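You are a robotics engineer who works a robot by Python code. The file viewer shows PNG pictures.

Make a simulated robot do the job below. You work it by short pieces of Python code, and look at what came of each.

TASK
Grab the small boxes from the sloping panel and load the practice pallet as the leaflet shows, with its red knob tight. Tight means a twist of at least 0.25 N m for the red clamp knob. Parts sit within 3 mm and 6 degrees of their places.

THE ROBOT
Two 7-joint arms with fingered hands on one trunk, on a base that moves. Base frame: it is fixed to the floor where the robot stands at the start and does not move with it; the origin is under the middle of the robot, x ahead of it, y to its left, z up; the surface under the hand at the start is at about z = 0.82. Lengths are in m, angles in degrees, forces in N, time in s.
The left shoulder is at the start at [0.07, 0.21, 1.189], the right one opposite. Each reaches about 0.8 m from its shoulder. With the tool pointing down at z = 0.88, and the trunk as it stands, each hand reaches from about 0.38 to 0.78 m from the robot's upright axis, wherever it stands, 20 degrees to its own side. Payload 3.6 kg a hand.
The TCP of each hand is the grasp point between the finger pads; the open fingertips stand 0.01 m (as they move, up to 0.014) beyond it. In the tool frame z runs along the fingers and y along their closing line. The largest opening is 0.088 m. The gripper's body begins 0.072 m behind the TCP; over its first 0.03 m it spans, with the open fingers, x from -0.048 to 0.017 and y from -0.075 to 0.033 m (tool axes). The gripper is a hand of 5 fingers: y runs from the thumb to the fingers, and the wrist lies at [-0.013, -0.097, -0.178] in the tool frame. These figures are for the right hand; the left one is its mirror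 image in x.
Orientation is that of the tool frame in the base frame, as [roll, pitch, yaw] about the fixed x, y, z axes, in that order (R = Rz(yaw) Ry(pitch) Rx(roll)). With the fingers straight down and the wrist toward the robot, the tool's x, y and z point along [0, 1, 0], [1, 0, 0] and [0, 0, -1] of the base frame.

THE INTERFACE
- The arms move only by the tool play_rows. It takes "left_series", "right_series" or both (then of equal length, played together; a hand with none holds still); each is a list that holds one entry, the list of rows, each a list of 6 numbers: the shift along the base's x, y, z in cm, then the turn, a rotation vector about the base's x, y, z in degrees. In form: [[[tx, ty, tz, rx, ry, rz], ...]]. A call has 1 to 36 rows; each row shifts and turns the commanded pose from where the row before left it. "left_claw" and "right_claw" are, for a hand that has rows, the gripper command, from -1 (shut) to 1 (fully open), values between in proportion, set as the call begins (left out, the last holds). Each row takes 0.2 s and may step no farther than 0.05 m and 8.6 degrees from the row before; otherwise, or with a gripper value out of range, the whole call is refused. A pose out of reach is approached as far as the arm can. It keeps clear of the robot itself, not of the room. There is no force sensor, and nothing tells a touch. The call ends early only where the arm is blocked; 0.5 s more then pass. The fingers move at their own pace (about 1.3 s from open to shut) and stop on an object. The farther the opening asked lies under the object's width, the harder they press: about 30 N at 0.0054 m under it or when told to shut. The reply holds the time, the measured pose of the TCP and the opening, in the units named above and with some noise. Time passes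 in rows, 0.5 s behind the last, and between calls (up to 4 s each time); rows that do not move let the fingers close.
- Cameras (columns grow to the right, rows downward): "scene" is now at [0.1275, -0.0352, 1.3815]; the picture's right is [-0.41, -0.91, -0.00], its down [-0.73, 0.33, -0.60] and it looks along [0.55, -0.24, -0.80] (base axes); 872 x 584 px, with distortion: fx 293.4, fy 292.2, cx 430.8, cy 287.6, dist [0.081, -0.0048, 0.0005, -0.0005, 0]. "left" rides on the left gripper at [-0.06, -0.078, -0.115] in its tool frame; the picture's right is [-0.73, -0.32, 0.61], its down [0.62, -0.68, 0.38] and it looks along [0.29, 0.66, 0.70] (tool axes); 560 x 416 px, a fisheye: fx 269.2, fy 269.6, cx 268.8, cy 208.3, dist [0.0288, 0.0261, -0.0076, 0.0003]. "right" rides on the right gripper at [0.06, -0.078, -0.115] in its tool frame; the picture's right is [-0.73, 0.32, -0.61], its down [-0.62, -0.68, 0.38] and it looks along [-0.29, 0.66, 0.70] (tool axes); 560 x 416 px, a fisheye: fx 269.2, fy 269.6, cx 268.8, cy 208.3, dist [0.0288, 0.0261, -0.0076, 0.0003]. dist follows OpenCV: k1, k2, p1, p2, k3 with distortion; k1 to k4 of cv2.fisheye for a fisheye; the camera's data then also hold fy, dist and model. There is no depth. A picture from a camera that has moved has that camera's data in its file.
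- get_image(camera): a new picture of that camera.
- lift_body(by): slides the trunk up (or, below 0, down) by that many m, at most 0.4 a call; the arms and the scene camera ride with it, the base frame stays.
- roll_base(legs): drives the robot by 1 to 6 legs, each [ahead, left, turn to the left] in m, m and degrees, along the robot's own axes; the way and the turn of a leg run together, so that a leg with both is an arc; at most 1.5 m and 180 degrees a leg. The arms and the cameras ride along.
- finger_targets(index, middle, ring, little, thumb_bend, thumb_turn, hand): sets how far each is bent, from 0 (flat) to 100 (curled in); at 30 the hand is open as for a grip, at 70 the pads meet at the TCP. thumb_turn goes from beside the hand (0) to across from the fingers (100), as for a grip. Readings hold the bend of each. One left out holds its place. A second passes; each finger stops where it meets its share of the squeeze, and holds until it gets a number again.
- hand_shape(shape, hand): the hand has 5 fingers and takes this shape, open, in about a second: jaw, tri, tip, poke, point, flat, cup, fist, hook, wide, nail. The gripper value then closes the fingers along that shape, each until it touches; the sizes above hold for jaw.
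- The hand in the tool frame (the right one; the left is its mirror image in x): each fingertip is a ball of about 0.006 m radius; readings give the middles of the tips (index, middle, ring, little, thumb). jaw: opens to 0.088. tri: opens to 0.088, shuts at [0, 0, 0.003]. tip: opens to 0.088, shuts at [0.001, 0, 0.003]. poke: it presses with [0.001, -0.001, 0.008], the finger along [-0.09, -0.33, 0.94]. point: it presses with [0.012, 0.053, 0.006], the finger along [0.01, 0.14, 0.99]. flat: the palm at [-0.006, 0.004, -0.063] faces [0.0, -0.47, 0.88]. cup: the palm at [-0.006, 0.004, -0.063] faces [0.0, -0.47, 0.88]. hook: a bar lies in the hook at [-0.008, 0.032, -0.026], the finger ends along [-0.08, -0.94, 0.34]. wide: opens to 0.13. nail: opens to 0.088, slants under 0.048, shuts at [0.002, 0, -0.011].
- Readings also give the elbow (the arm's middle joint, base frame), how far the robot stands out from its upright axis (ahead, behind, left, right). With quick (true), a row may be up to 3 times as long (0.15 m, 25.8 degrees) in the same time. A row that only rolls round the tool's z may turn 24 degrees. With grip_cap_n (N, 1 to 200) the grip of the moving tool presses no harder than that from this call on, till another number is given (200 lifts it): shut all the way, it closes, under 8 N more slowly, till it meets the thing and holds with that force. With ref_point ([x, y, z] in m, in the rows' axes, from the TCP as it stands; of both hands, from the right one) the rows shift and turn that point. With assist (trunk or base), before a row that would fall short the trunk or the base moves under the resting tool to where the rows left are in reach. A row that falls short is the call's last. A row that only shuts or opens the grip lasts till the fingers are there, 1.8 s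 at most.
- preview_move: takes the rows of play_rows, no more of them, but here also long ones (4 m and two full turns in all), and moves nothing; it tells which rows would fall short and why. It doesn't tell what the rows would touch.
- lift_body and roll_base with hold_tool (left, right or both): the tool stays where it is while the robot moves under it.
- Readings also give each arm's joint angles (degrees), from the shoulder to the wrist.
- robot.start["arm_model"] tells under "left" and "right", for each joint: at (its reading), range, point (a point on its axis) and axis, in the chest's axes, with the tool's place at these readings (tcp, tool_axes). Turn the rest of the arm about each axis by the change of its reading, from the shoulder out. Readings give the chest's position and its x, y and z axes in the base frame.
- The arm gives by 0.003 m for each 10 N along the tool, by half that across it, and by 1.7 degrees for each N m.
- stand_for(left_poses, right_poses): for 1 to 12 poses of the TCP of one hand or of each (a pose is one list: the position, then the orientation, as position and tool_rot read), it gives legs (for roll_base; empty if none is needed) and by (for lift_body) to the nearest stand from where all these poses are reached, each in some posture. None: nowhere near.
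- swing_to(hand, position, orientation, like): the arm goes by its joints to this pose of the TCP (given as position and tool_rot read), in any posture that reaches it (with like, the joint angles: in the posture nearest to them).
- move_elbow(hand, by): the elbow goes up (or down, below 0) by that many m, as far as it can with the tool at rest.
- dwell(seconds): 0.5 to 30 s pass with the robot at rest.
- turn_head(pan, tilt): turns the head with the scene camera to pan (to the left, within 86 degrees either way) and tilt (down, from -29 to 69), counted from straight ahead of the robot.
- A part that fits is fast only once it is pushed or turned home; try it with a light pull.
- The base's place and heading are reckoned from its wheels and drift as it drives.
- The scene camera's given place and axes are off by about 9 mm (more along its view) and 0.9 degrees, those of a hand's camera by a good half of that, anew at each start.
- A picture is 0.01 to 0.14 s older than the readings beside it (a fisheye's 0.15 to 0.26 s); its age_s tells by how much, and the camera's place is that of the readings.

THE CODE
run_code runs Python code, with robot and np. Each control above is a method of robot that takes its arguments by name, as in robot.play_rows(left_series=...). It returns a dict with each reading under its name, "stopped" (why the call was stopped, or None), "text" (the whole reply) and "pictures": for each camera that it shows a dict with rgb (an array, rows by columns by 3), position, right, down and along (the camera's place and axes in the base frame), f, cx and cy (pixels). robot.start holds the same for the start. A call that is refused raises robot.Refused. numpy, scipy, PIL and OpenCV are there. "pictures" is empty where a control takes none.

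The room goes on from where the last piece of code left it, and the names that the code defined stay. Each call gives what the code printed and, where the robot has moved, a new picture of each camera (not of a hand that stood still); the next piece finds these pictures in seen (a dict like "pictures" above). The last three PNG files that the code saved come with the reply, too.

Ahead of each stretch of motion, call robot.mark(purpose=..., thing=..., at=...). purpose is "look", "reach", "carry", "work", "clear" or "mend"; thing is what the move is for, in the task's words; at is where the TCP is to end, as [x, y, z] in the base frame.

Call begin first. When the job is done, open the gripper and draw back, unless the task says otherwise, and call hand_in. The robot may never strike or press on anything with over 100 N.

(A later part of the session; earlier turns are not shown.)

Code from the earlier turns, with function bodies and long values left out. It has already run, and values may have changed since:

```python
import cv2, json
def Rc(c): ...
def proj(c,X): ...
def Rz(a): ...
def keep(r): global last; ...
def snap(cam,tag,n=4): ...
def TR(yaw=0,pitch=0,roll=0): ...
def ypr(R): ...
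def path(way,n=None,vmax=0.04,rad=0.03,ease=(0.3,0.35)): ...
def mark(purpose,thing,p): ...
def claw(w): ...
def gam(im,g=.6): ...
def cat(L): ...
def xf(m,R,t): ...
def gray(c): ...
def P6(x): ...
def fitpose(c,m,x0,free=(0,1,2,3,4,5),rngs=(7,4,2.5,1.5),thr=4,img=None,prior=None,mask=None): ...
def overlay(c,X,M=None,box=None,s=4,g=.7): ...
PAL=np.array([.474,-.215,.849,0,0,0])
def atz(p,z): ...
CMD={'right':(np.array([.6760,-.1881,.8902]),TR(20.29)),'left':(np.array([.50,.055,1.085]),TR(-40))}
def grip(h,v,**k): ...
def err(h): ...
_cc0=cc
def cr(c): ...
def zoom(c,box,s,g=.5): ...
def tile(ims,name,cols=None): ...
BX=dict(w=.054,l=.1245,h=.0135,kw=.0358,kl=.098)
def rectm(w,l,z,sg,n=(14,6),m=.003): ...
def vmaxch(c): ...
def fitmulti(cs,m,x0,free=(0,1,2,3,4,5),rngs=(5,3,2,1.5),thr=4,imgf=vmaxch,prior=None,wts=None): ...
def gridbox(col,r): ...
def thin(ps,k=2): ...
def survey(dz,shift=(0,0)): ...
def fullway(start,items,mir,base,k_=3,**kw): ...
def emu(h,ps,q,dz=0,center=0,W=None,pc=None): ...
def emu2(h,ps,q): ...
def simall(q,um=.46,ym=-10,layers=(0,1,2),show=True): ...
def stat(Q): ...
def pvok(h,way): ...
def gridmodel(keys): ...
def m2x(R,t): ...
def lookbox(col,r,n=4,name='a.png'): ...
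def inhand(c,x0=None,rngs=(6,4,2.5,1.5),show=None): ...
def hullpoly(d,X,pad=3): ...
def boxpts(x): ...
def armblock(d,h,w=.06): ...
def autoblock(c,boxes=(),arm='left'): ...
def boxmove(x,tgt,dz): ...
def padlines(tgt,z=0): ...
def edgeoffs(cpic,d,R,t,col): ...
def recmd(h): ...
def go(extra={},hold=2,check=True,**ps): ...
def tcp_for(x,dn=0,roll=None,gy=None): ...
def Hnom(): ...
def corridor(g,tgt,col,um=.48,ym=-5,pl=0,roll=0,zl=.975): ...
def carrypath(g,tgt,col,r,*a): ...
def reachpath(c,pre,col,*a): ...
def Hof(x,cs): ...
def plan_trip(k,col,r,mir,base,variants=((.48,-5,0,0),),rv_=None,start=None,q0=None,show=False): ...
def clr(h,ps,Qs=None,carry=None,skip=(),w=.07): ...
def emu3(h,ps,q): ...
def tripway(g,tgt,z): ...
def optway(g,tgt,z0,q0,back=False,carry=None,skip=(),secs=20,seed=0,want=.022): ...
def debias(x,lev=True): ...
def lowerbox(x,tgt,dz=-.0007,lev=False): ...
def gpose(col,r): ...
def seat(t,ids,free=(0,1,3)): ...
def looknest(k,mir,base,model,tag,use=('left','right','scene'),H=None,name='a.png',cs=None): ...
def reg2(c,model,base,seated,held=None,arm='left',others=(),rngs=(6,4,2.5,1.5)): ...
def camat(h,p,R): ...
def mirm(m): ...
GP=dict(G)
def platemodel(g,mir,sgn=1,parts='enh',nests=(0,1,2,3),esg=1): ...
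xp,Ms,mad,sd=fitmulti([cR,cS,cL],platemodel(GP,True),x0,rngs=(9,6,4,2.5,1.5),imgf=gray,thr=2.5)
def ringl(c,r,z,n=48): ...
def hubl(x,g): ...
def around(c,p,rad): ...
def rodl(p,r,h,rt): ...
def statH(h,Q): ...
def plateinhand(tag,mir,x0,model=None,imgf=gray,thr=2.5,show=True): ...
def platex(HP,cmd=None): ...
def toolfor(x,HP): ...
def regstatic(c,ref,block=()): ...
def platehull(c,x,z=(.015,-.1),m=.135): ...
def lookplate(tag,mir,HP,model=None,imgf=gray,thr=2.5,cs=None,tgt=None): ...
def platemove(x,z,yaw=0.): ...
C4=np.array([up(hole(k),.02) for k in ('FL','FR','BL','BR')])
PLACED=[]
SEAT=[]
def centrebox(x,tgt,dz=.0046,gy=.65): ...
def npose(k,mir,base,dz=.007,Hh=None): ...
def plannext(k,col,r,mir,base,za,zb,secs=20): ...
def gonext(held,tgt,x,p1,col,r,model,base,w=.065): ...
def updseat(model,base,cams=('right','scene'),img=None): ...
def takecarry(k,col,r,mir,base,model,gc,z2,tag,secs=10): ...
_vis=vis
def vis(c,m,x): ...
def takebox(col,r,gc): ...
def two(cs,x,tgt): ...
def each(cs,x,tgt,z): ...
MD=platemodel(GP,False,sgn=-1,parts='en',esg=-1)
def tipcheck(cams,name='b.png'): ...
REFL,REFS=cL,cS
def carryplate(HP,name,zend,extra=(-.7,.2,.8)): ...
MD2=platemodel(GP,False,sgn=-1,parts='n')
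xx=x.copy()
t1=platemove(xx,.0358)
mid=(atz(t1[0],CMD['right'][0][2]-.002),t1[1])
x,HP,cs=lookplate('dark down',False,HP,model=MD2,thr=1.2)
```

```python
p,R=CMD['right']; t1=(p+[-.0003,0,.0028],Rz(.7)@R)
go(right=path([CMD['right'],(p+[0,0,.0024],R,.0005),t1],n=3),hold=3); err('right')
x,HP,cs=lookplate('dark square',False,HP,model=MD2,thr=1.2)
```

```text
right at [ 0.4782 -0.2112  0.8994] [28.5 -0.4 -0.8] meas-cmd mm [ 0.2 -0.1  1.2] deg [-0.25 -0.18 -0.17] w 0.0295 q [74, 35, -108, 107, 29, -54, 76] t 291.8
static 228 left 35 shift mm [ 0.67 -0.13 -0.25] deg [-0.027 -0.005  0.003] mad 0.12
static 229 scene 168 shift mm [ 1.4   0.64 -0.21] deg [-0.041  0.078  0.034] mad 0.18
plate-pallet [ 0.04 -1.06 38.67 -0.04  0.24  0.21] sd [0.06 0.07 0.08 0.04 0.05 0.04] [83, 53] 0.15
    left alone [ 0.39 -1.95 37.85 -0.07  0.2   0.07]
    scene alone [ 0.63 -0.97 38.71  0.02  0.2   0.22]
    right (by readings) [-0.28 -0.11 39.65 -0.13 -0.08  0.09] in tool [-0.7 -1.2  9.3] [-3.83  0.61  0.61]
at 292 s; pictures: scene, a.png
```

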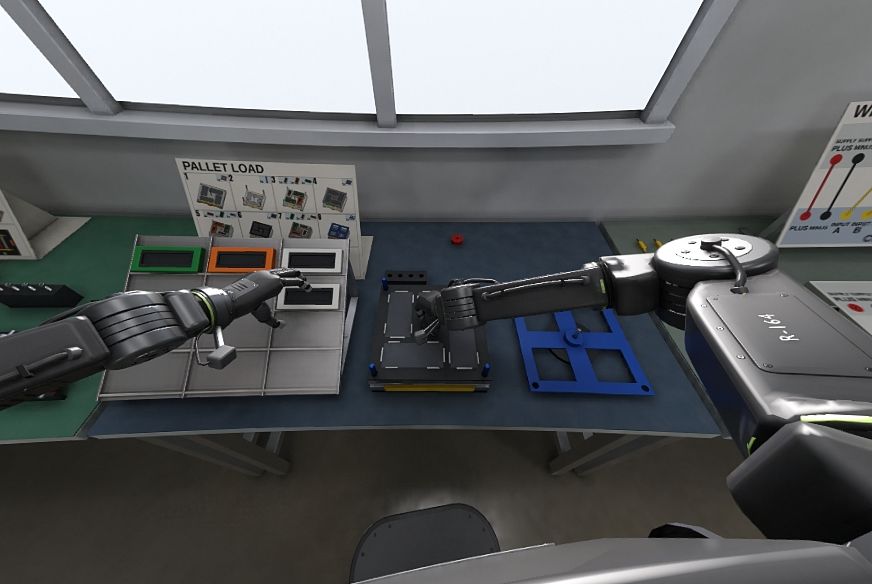

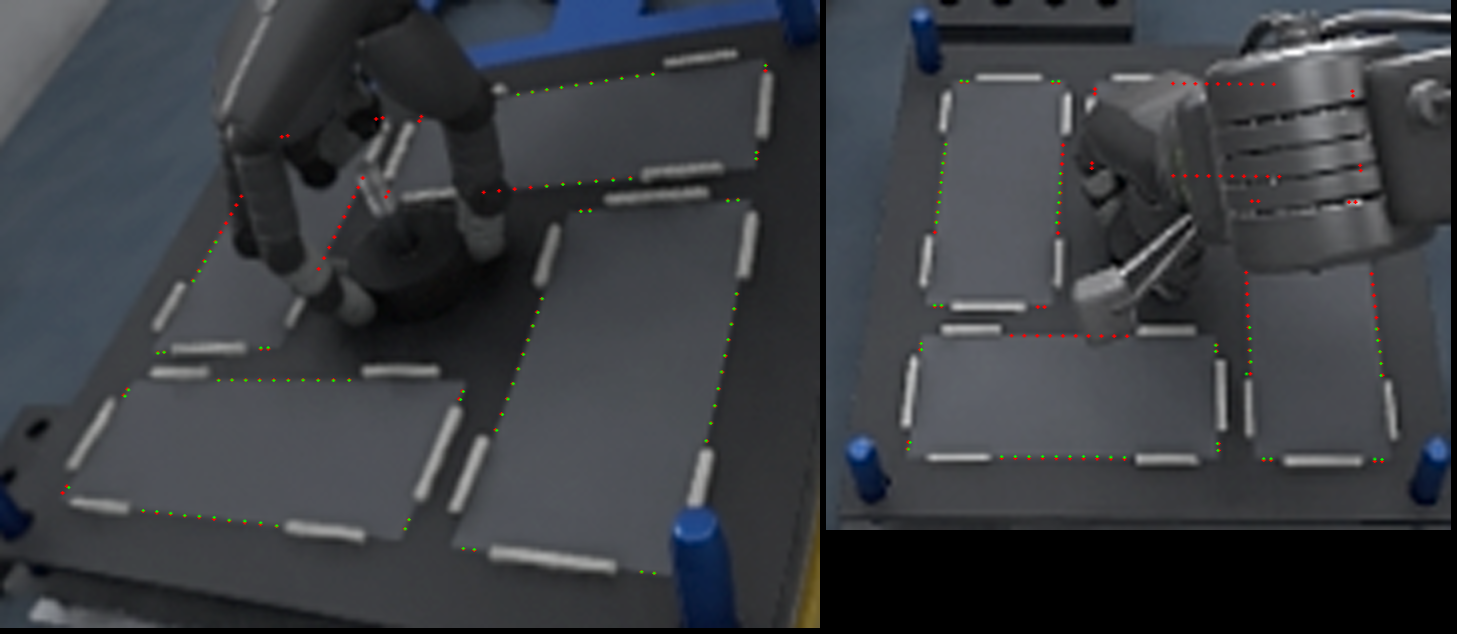

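```python
p,R=CMD['right']; a=(p+[-.0001,.0008,0],R); t1=(p+[-.0001,.0008,-.0018],R)
go(right=[CMD['right'],a,t1],hold=2); err('right')
x,HP,cs=lookplate('dark set',False,HP,model=MD2,thr=1.2)
```

```text
right at [ 0.4771 -0.2099  0.8987] [28.5 -0.3 -0.9] meas-cmd mm [-0.7  0.4  2.2] deg [-0.34 -0.19 -0.22] w 0.0295 q [75, 35, -109, 107, 30, -54, 77] t 292.6
static 231 left 32 shift mm [ 0.69 -0.1  -0.26] deg [-0.035 -0.022 -0.014] mad 0.1
static 232 scene 180 shift mm [ 1.9   0.82 -1.56] deg [-0.045  0.159  0.031] mad 0.19
plate-pallet [-0.13 -0.26 37.82  0.74  0.05  0.01] sd [0.07 0.08 0.09 0.05 0.06 0.05] [85, 53] 0.18
    left alone [-0.08 -0.65 37.5   0.64  0.04 -0.06]
    scene alone [ 0.78 -0.24 37.91  0.84  0.02  0.04]
    right (by readings) [-1.16  0.81 39.11  0.62 -0.18 -0.16] in tool [-1.1 -1.2  9.1] [-3.03  0.52  0.45]
at 293 s; pictures: scene, a.png
```

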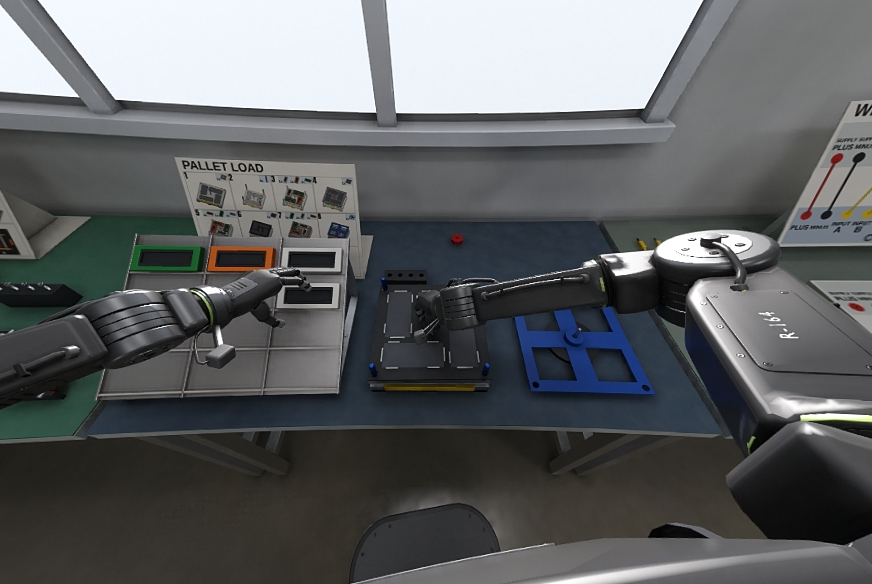

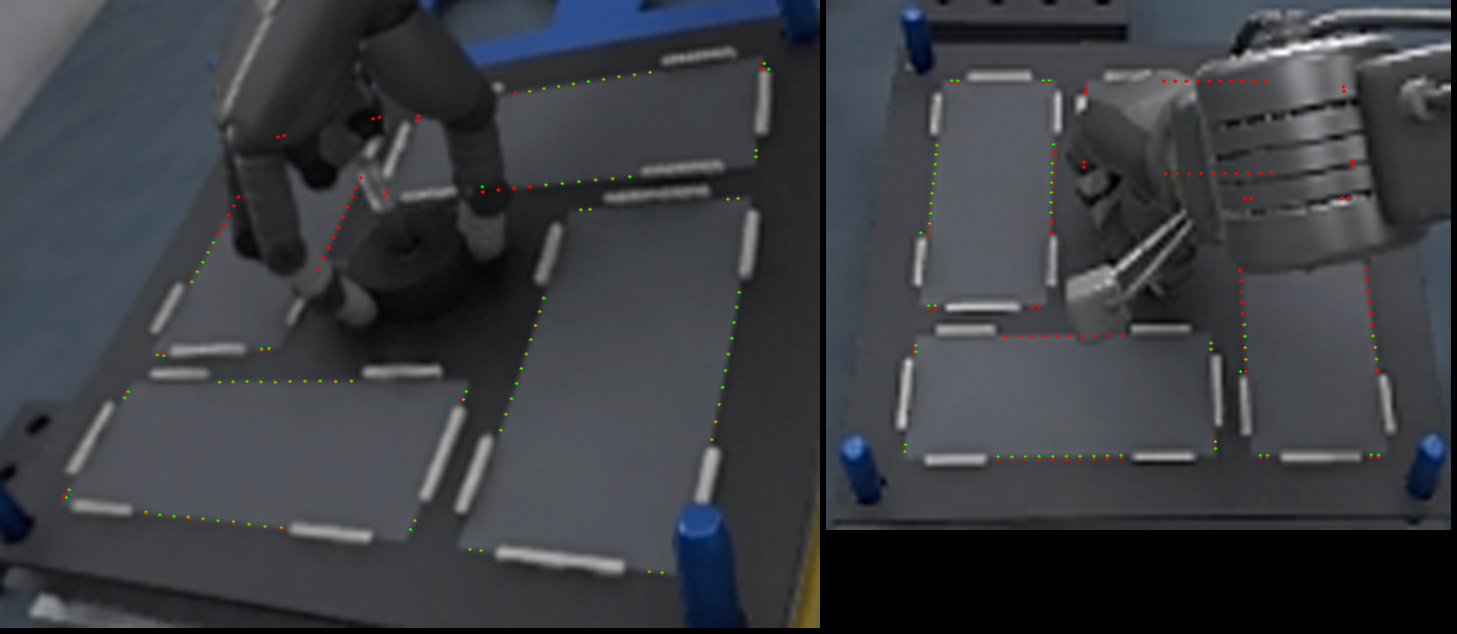

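```python
p,R=CMD['right']; t1=(p+[0,0,.0003],Rz(-1.1)@R)
go(right=path([CMD['right'],t1],n=2),hold=2); err('right')
x,HP,cs=lookplate('dark set2',False,HP,model=MD2,thr=1.2)
```

```text
right at [ 0.4769 -0.2096  0.8971] [27.5 -0.3 -0.8] meas-cmd mm [-1.   0.6  0.3] deg [-0.29 -0.07 -0.12] w 0.0295 q [75, 34, -108, 107, 29, -55, 78] t 293.5
static 234 left 33 shift mm [ 0.69  0.04 -0.47] deg [-0.042 -0.011  0.006] mad 0.11
static 235 scene 181 shift mm [ 1.87  1.06 -1.42] deg [-0.053  0.161  0.035] mad 0.2
plate-pallet [ 0.16 -0.26 37.64  0.73  0.06  0.03] sd [0.07 0.08 0.09 0.05 0.05 0.05] [85, 55] 0.18
    left alone [ 0.23 -0.68 37.3   0.64  0.05 -0.04]
    scene alone [ 0.83 -0.21 37.75  0.85  0.03  0.06]
    right (by readings) [-1.25  0.95 37.65  0.62 -0.12 -0.11] in tool [-1.3 -1.1  8.9] [-2.03  0.46  0.46]
at 294 s; pictures: scene, a.png
```

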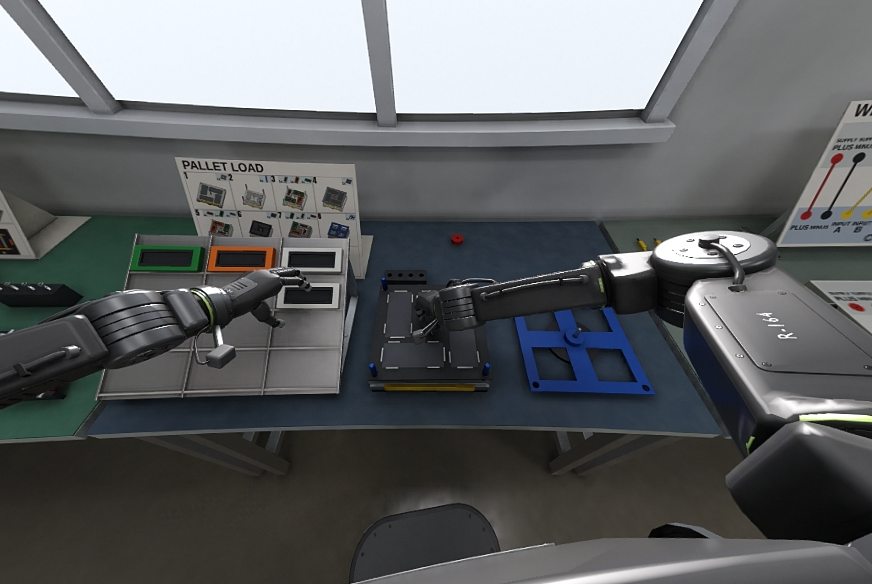

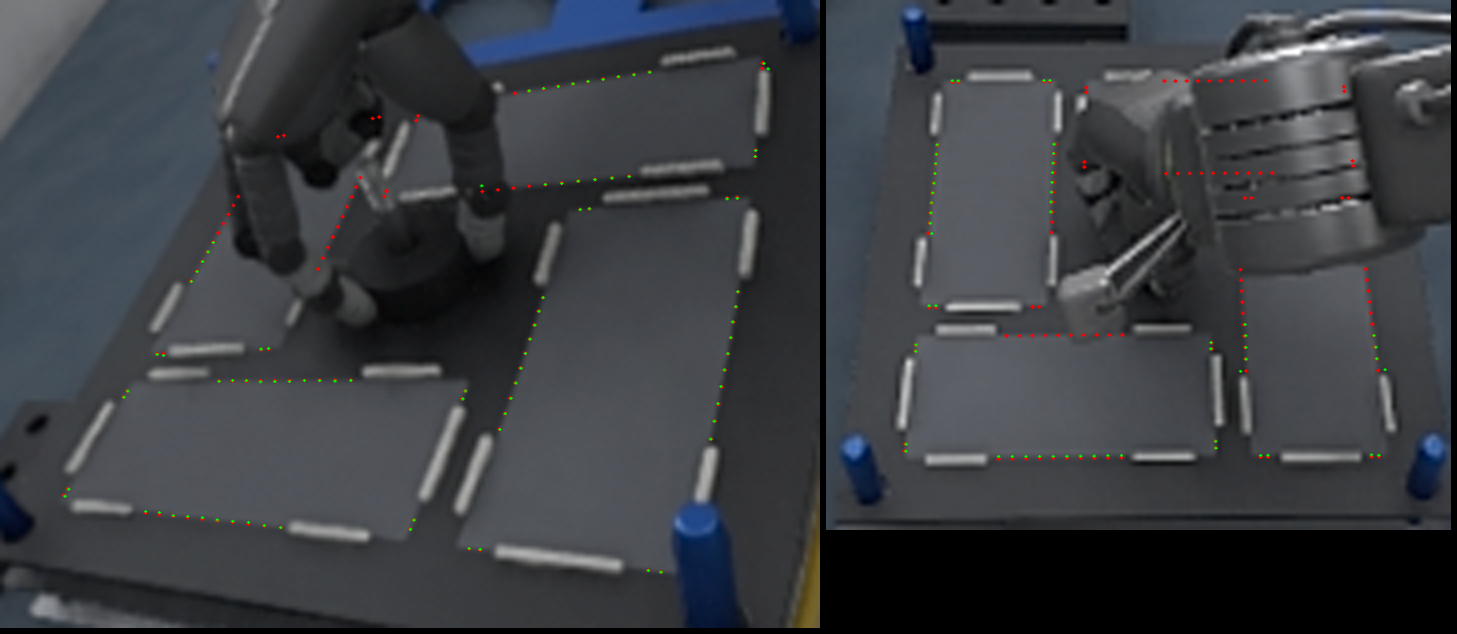

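```python
p,R=CMD['right']; t1=(p+[0,0,.0004],Rz(-2.2)@R)
go(right=path([CMD['right'],t1],n=3),hold=2); err('right')
x,HP,cs=lookplate('dark set3',False,HP,model=MD2,thr=1.2)
```

```text
right at [ 0.478  -0.2085  0.8991] [25.5 -0.4 -0.4] meas-cmd mm [0.1 1.8 1.9] deg [ 0.06 -0.02  0.16] w 0.0289 q [74, 34, -108, 107, 29, -57, 80] t 294.6
static 237 left 33 shift mm [ 0.66 -0.18 -0.3 ] deg [-0.033 -0.002  0.001] mad 0.14
static 238 scene 194 shift mm [ 1.84  0.54 -1.33] deg [-0.037  0.164  0.027] mad 0.16
plate-pallet [-0.13 -0.53 37.8  -0.15  0.07  0.02] sd [0.06 0.07 0.08 0.04 0.04 0.04] [85, 51] 0.15
    left alone [-0.06 -0.91 37.46 -0.22  0.05 -0.04]
    scene alone [ 0.53 -0.47 37.85 -0.06  0.07  0.03]
    right (by readings) [-0.11  1.82 39.66 -0.26 -0.11  0.02] in tool [-1.7 -1.2  8.9] [-0.99  0.42  0.25]
at 295 s; pictures: scene, a.png
```

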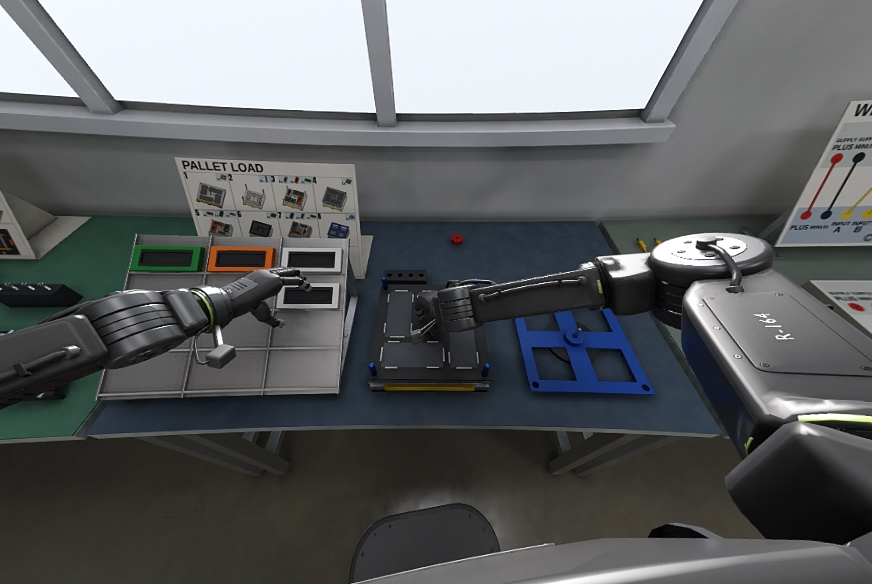

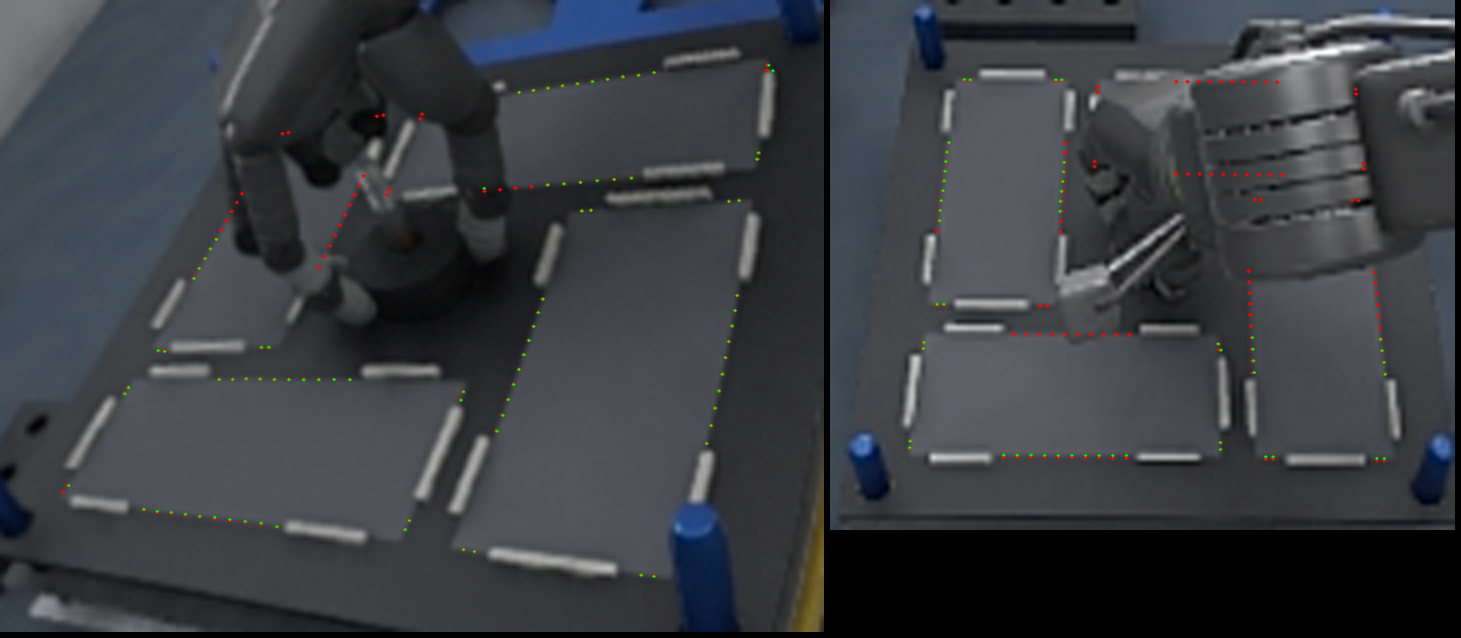

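```python
c0=CMD['right']; WAITR=(np.array([.46,-.485,1.01]),TR(38))
print(proj(camat('right',*WAITR),C4+[0,0,.018]).round().tolist())
pr=path([c0,(atz(c0[0],.968),c0[1],.02),WAITR]); Q=emu3('right',pr,last['right_joint angles']); print(statH('right',Q),Q[-1].round(),(clr('right',pr,Q,w=.05)*1e3).round())
mark('clear','dark plate',WAITR[0]); grip('right',claw(.052)); go(right=pr); err('right')
cs3=[snap(k,'dark placed',8) for k in ('right','scene','left')]
for c,ref in zip(cs3[1:],(REFS,REFL)): regstatic(c,ref,armblock(_cc0(c),'right')+armblock(_cc0(ref),'right')+[platehull(c,x),platehull(c,xp)]+(armblock(_cc0(c),'left') if c['cam']=='scene' else []))
for c in cs3: autoblock(c,[])
P2x,Ms,mad,sd=fitmulti(cs3[1:],MD2,x,rngs=(3,2,1.5),imgf=gray,thr=1.2); print(((P2x-np.r_[PAL,0,0][:6])*[1e3,1e3,1e3,1,1,1]).round(2),mad)
y,Ms_,mad,sd=fitmulti(cs3[:1],MD2,x,rngs=(3,2,1.5),imgf=gray,thr=1.2,prior=[.002,.002,.002,.3,.2,.2]); print('right',((y-np.r_[PAL,0,0][:6])*[1e3,1e3,1e3,1,1,1]).round(2),mad)
X=xf(MD,*P6(P2x))[0]; tile([overlay(cr(c),X,s=s,g=.55) for c,s in zip(cs3,(3,5,3))],'a.png')
```

```text
[[54.0, 15.0], [50.0, 149.0], [193.0, 37.0], [235.0, 142.0]]
margin 21(j6) travel 264 maxstep 13 [  98.   86. -114.  118.   81.  -39.    3.] [ 20.  20.  20.  29.  34.  56.  87.  99. 119. 141. 162. 178. 183.]
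right at [ 0.462  -0.4869  1.0094] [37.6 -0.4 -0.1] meas-cmd mm [ 2.  -1.9 -0.6] deg [ 0.13 -0.36 -0.35] w 0.0515 q [95, 88, -111, 119, 80, -39, 4] t 299.6
static 241 scene 263 shift mm [ 1.35 -0.19 -1.85] deg [0.006 0.134 0.001] mad 0.11
static 242 left 36 shift mm [ 0.83 -1.01 -0.22] deg [-0.011 -0.004 -0.017] mad 0.14
[-0.37 -0.22 38.04 -0.24  0.06  0.07] 0.1954610801467026
right [ 0.03 -0.5  38.21 -0.26 -0.12  0.09] 0.08614178739873506
at 300 s; pictures: scene, right, a.png
```

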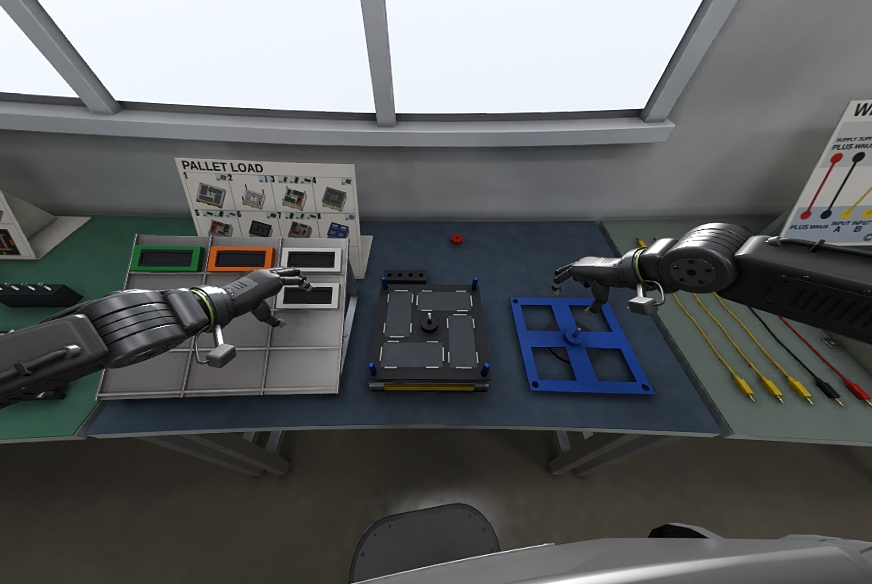

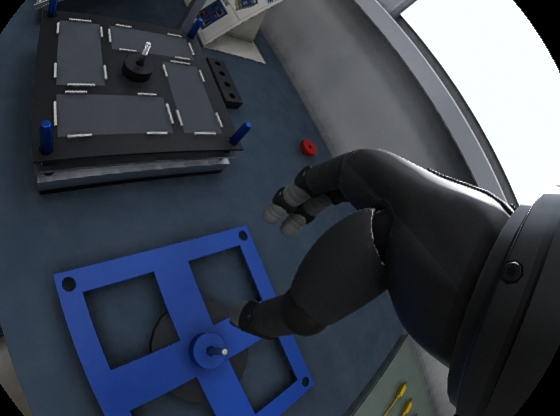

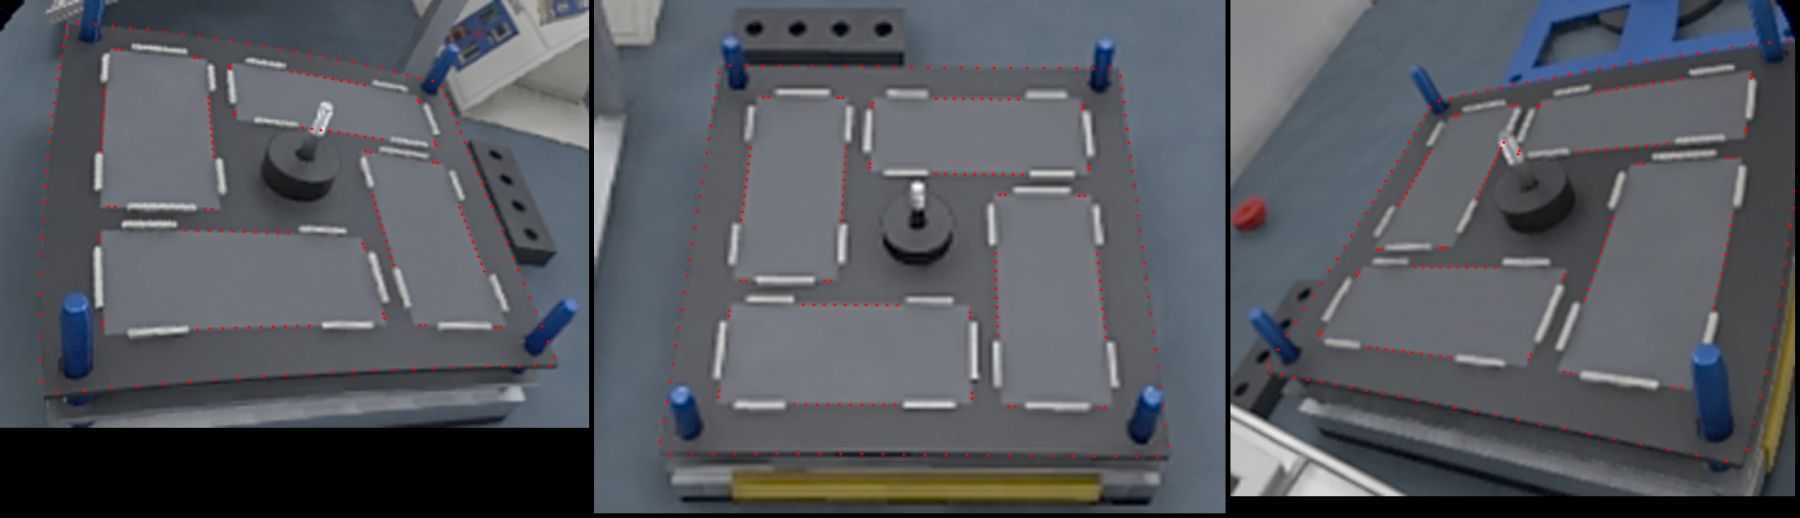

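```python
BASE3=np.r_[PAL[:2]+[-.0001,-.0003],PAL[2]+.0378,PAL[3]-.22,0,0]; L2PLACED,L2SEAT=PLACED,SEAT; PLACED=[]; SEAT=[]
def regpads(c,model,base,prior=(.002,.002,.002,.25,.15,.15),rngs=(4,2.5,1.5),thr=1.2,img=None):
    d=_cc0(c); x,M=fitpose(d,model,base,rngs=rngs,prior=np.array(prior),thr=thr,img=img)
    R1_,t1=P6(x); R0__,t0=P6(base); Q=R0__@R1_.T; R=Rc(d)@Q.T
    d.update(position=Q@(d['position']-t1)+t0,right=R[0],down=R[1],along=R[2]); c['reg']=d; c['regM']=M
    print('reg',c['id'],c['cam'],((x-base)*[1e3,1e3,1e3,1,1,1]).round(2),M['ok'].sum(),round(M['mad'],2))
SREF={}
for c in cs3[:2]: regpads(c,MD2,BASE3); SREF[c['cam']]=c
def farv(c,m,base):
    R,t=P6(base); o=R.T@(_cc0(c)['position']-t); X=m[0]; k=np.ones(len(X),bool)
    for i in (0,1):
        for s in (1,-1): k&=~((X[:,i]*s>.122)&(o[i]*s>.10))
    return tuple(a[k] for a in m)
def reg2(c,model,base,seated,held=None,arm='left',others=(),rngs=(5,3,2,1.5)):
    hb=[] if held is None else [held]
    if c['cam'] in SREF:
        ref=SREF[c['cam']]; d=_cc0(c); bl=armblock(d,'left')+armblock(_cc0(ref),'left')+[platehull(c,base,z=(.03,0),m=.11)]+[hullpoly(d,boxpts(gridbox(*b))) for b in (('w',2),('w',3),('o',3),('g',3))]
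        if c['cam']=='scene': bl+=armblock(d,'right')
        regstatic(c,ref,bl); autoblock(c,hb,arm); c['block']=c['block0']; return
    autoblock(c,list(seated)+hb,arm); L=[farv(c,_vis(c,model,base),base)]; Rb,tb=P6(base)
    for s in seated:
        autoblock(c,hb,arm); R,t=P6(s); L.append(_vis(c,xf(rectm(BX['kw'],BX['kl'],0,1,n=(12,5)),Rb.T@R,Rb.T@(t-tb)),base))
    autoblock(c,hb,arm); regpads(c,cat(L),base,rngs=rngs,img=vmaxch(c)); c['block']=c['block0']
def updseat(model,base,cams=('right','scene'),img=None):
    cs=[snap(k,'check',6) for k in cams]; m=rectm(BX['kw'],BX['kl'],0,1,n=(30,12))
    for k in cs: reg2(k,model,base,SEAT)
    for i,t in enumerate(PLACED):
        xx,Ms,mad,sd=fitmulti(cs,m,t,rngs=(3,2,1.5),prior=[.003,.003,.002,3,3,3]); print('  box',i,((xx-t)*[1e3,1e3,1e3,1,1,1]).round(2),[int(M['ok'].sum()) for M in Ms],round(mad,2))
        if i>=len(SEAT): SEAT.append(fitmulti(cs,m,np.r_[xx[:2],t[2],xx[3],0,0],free=(0,1,3),rngs=(2,1.5))[0])
    return cs
g=gpose('w',2); pre=(g[0]-g[1][:,2]*.025,g[1]); pn=path([CMD['left'],(g[0]-g[1][:,2]*.05,TR(-4,-27),.03),pre])
Q=emu3('left',pn+[g],last['left_joint angles']); print(stat(Q),Q[-1].round(),(clr('left',pn,Q)*1e3).round())
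mark('reach','white box',g[0]); go(left=pn); err('left')
c,y,gc=lookbox('w',2)
```

```text
reg 240 right [ 0.24  0.22  0.02 -0.02 -0.13  0.07] 103 0.14
reg 241 scene [ 0.91  0.6  -1.6   0.03 -0.03  0.02] 110 0.1
q6max -22 q2max 73 margin 21(j4) travel 187 [ 49.  56. -78. 111.  -6. -47.  83.] [72. 69. 61. 53. 45. 28. 19.]
left at [0.498  0.0465 0.9825] [  0.  -28.1  -0.1] meas-cmd mm [ 0.2 -2.6 -1.3] deg [-0.12 -0.01  0.16] w 0.0645 q [50, 59, -76, 117, -3, -50, 81] t 301.3
grid [-1.8 -3.1 -1.2  0.5  0.1 -0.1] 44 0.1 box-grid [-0.  0.  0.  0. -0. -0.] 25 0.13
to go (tool axes) mm [-0.2 -1.5 26.3] deg [ 0.07  0.18 -0.31]
at 301 s; pictures: scene, left, a.png
```

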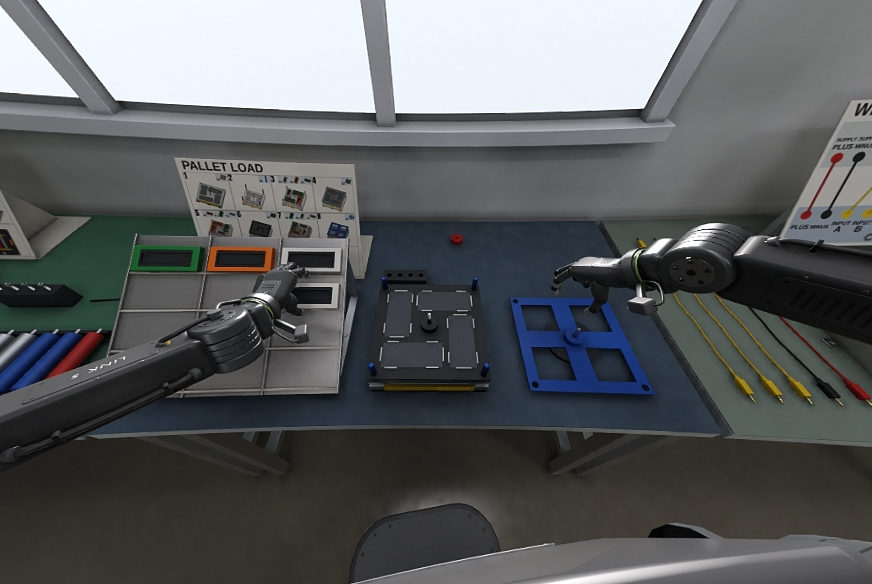

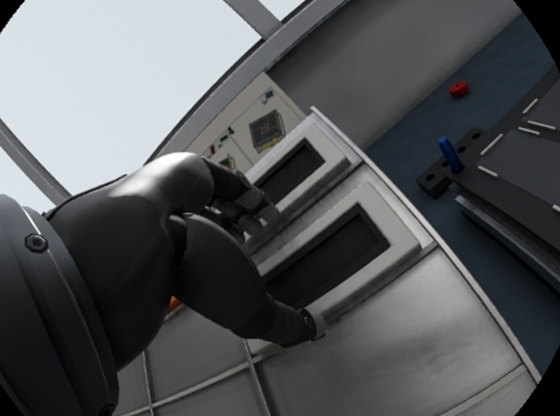

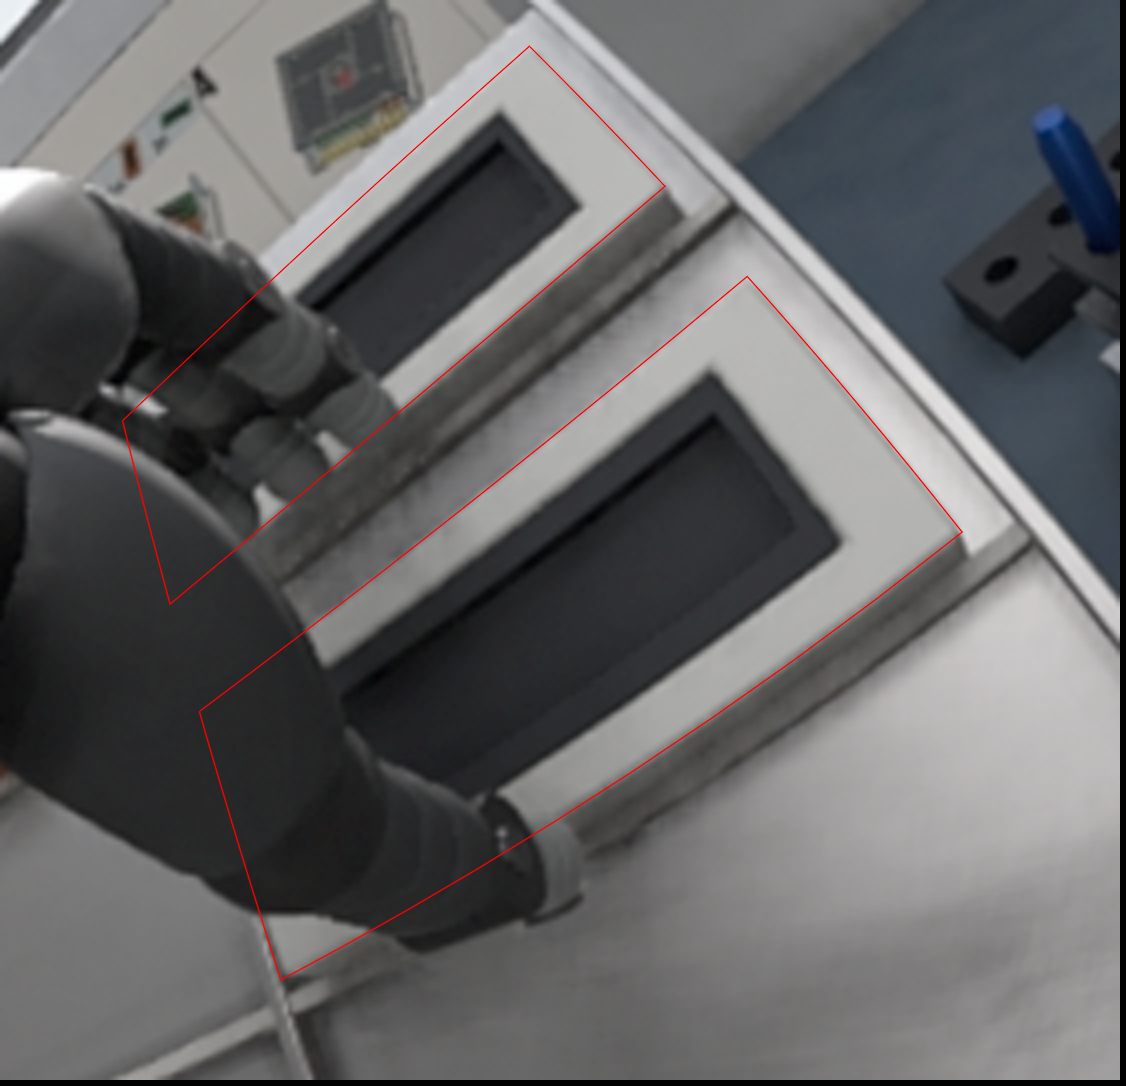

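```python
gc=(gc[0]-gc[1][:,2]*.0007,gc[1])
x,tgt,cs=takecarry('R','w',2,False,BASE3,MD,gc,[.47,-.10,1.015,-35,-8,3,.965,0],'R3 above',secs=20); x2=two(cs,x,tgt)
```

```text
left at [0.5086 0.0472 0.9603] [  0.3 -28.1   0.1] meas-cmd mm [ 0.1 -1.5 -0.3] deg [ 0.05 -0.07  0.15] w 0.0506 q [49, 56, -78, 112, -6, -49, 84] t 304.3
in hand (box axes) mm/deg [-0.69  0.51 -0.34 -0.31 -0.03 -0.36] sd [0.38 0.04 0.63 0.1  0.5  0.17] 48 0.11
  rows 18 len 0.41 clear mm [-4, 3, 19, 25, 27, 30, 30, 34, 46, 54, 49, 36, 30, 22, 22, 22, 14, 14, 14] 
  q6max -43 q2max 58 margin 26(j4) travel 414 max step 12.0 [ 69.   7. -94.  72.  97. -48. -43.] J 9.73
  z [0.472, -0.085, 1.01, -35.989, -3.529, 6.773, 0.956, -1.186] 201 (True, 'every row is in reach')
  clear mm: load-postFR 14@14, load-stud 22@10, hand-boxes 25@0, hand-stud 26@15, load-panel 28@0, load-boxes 30@2 n 15
left at [ 0.4439 -0.2863  0.9069] [-91.3   0.2   0.2] meas-cmd mm [-0.9 -2.4 -1.1] deg [ 0.21 -0.22  0.03] w 0.0507 q [69, 7, -94, 75, 94, -48, -40] t 309.6
reg 245 left [-0.61  0.78 -0.73 -0.03  0.19  0.5 ] 56 0.17
static 246 right 67 shift mm [ 0.17  0.05 -0.51] deg [-0.004 -0.006  0.008] mad 0.1
static 247 scene 177 shift mm [ 1.79 -1.91 -1.7 ] deg [0.059 0.095 0.001] mad 0.3
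tool reg-cmd [-0.3 -3.   0.1] in hand [-1.3  0.5 -1.6  0.4  0.2  0.3]
box-nest left only [ 0.1 -1.1  6.7 -0.3 -0.1  0.7] all [ 0.23 -1.74  5.65 -0.4  -0.1   0.67] sd [0.03 0.04 0.06 0.07 0.18 0.12] [48, 41, 58] 0.16
ends (nest axes; +y end, -y end) mm [[2.1, 0.4, 6.3], [1.4, 0.4, 5.0]]
right+scene [-0.28 -2.28  6.4   0.03  1.47  0.47] [0.07 0.04 0.07 0.08 0.33 0.14] 0.1
at 310 s; pictures: scene, left, a.png
```

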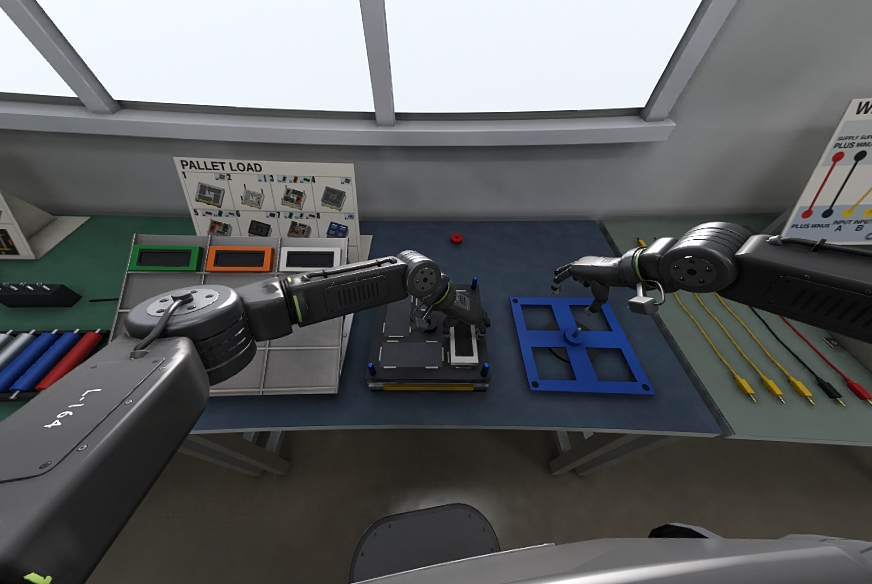

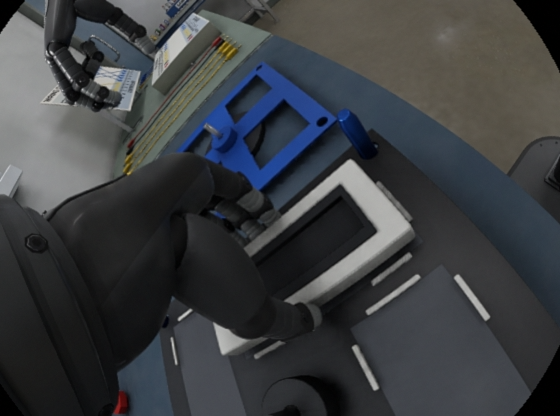

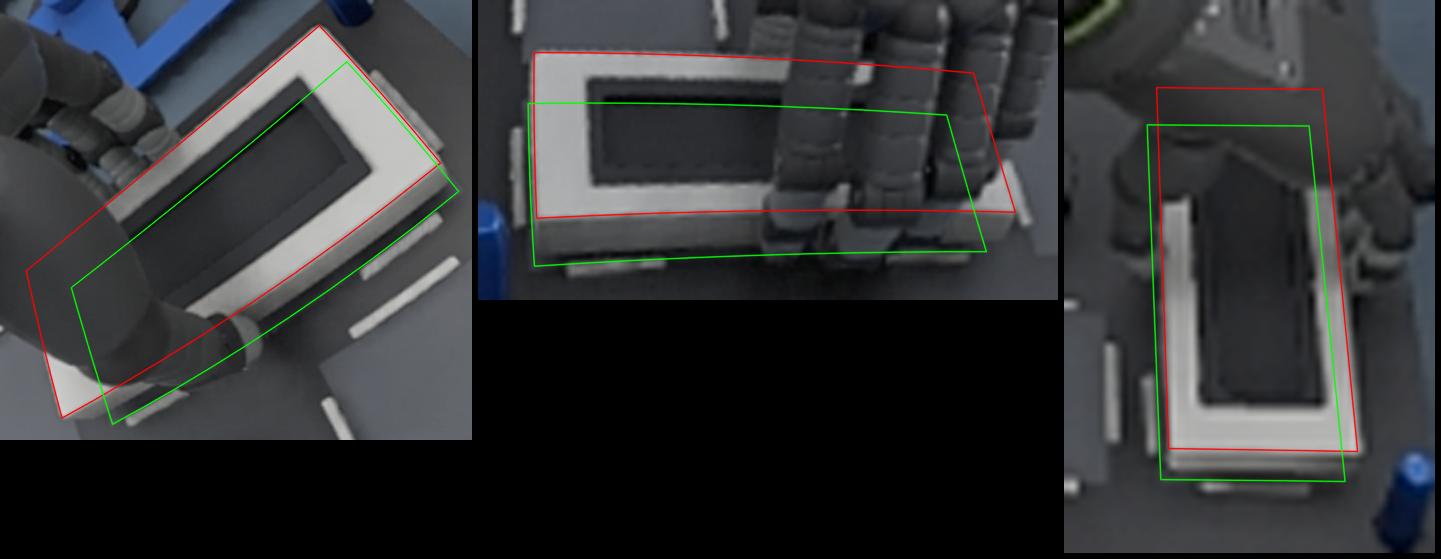

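```python
xx=tgt+[.0003,-.0017,.0058,-.25,0,0]
lowerbox(xx,tgt,-.0004)
x,tgt,cs=looknest('R',False,BASE3,MD,'R3 down',H=Hof(x,cs)); x2=two(cs,x,tgt)
```

```text
move [-0.5  1.7 -6.2] [-91.1   0.    0. ]
left at [ 0.4447 -0.2844  0.9022] [-90.7   0.2   0.2] meas-cmd mm [ 0.3 -2.2  0.3] deg [ 0.19 -0.17  0.32] w 0.0507 q [68, 8, -95, 74, 94, -47, -40] t 311.2
reg 248 left [ 0.18  0.01  0.12 -0.02  0.25  0.48] 52 0.26
static 249 right 65 shift mm [ 0.1   0.14 -0.46] deg [-0.016  0.012  0.006] mad 0.13
static 250 scene 177 shift mm [ 0.36 -1.38 -0.26] deg [ 0.045 -0.003 -0.012] mad 0.35
tool reg-cmd [ 0.1 -2.1  0.7] in hand [-1.3  0.3 -0.1  1.1  1.4  1.2]
box-nest left only [-0.   0.2  0.2  0.7 -0.8  1.5] all [0.04 0.92 1.48 0.8  1.08 1.57] sd [0.02 0.02 0.04 0.04 0.12 0.07] [48, 42, 57] 0.1
ends (nest axes; +y end, -y end) mm [[-1.9, 0.4, 3.0], [-0.5, 0.5, -0.0]]
right+scene [-0.14  0.88  1.52  0.72  2.09  1.72] [0.06 0.04 0.06 0.08 0.29 0.13] 0.1
at 311 s; pictures: scene, left, a.png
```

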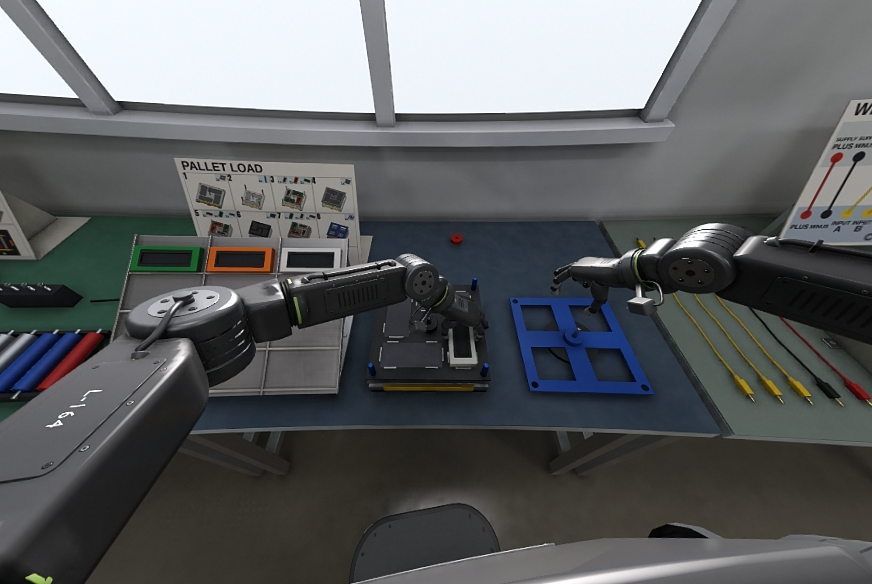

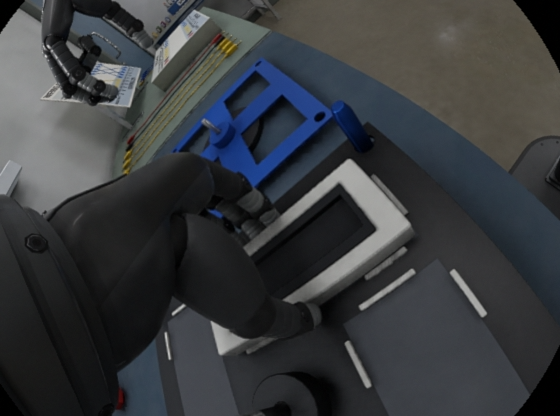

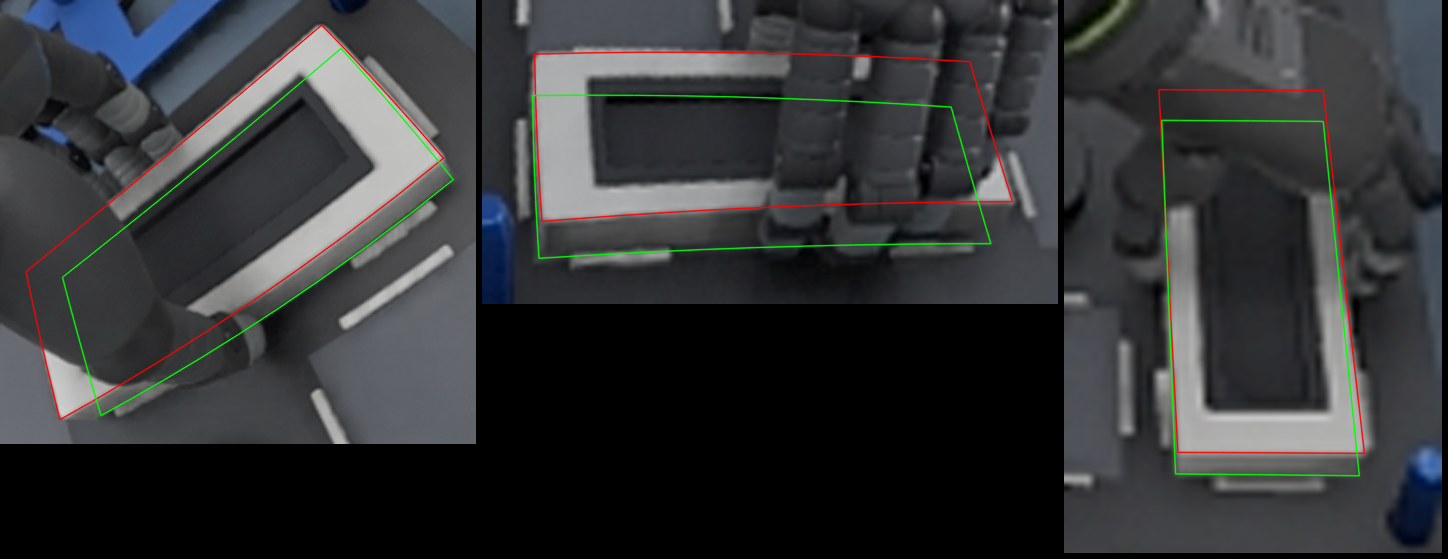

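```python
p,R=CMD['left']; t1=(p+[-.0003,-.0012,.0007],Rz(-.8)@R)
go(left=path([CMD['left'],t1],n=2)); err('left')
x,tgt,cs=looknest('R',False,BASE3,MD,'R3 down2',H=Hof(x,cs)); x2=two(cs,x,tgt)
```

```text
left at [ 0.4442 -0.2846  0.9006] [-91.5  -0.1   0. ] meas-cmd mm [ 0.2 -1.2 -2. ] deg [-0.08 -0.01  0.36] w 0.0507 q [68, 7, -94, 74, 95, -47, -42] t 312.6
reg 251 left [ 0.39  0.65 -0.77  0.08  0.19  0.39] 51 0.21
static 252 right 67 shift mm [ 0.04  0.14 -0.56] deg [-0.018 -0.028  0.008] mad 0.12
static 253 scene 177 shift mm [ 0.98 -1.42 -0.3 ] deg [ 0.047  0.02  -0.016] mad 0.33
tool reg-cmd [-0.4 -1.7 -0.8] in hand [-1.6  0.6 -0.8  0.9  0.4  0.3]
box-nest left only [-0.6  0.9  0.8 -0.3 -0.   0.5] all [-0.5   0.4  -0.06 -0.28 -0.03  0.54] sd [0.03 0.03 0.05 0.06 0.14 0.1 ] [48, 41, 57] 0.13
ends (nest axes; +y end, -y end) mm [[-0.1, -0.4, 0.5], [-0.7, -0.4, -0.6]]
right+scene [-0.61  0.15  0.35 -0.14  0.25  0.58] [0.04 0.03 0.05 0.06 0.16 0.1 ] 0.08
at 313 s; pictures: scene, a.png
```

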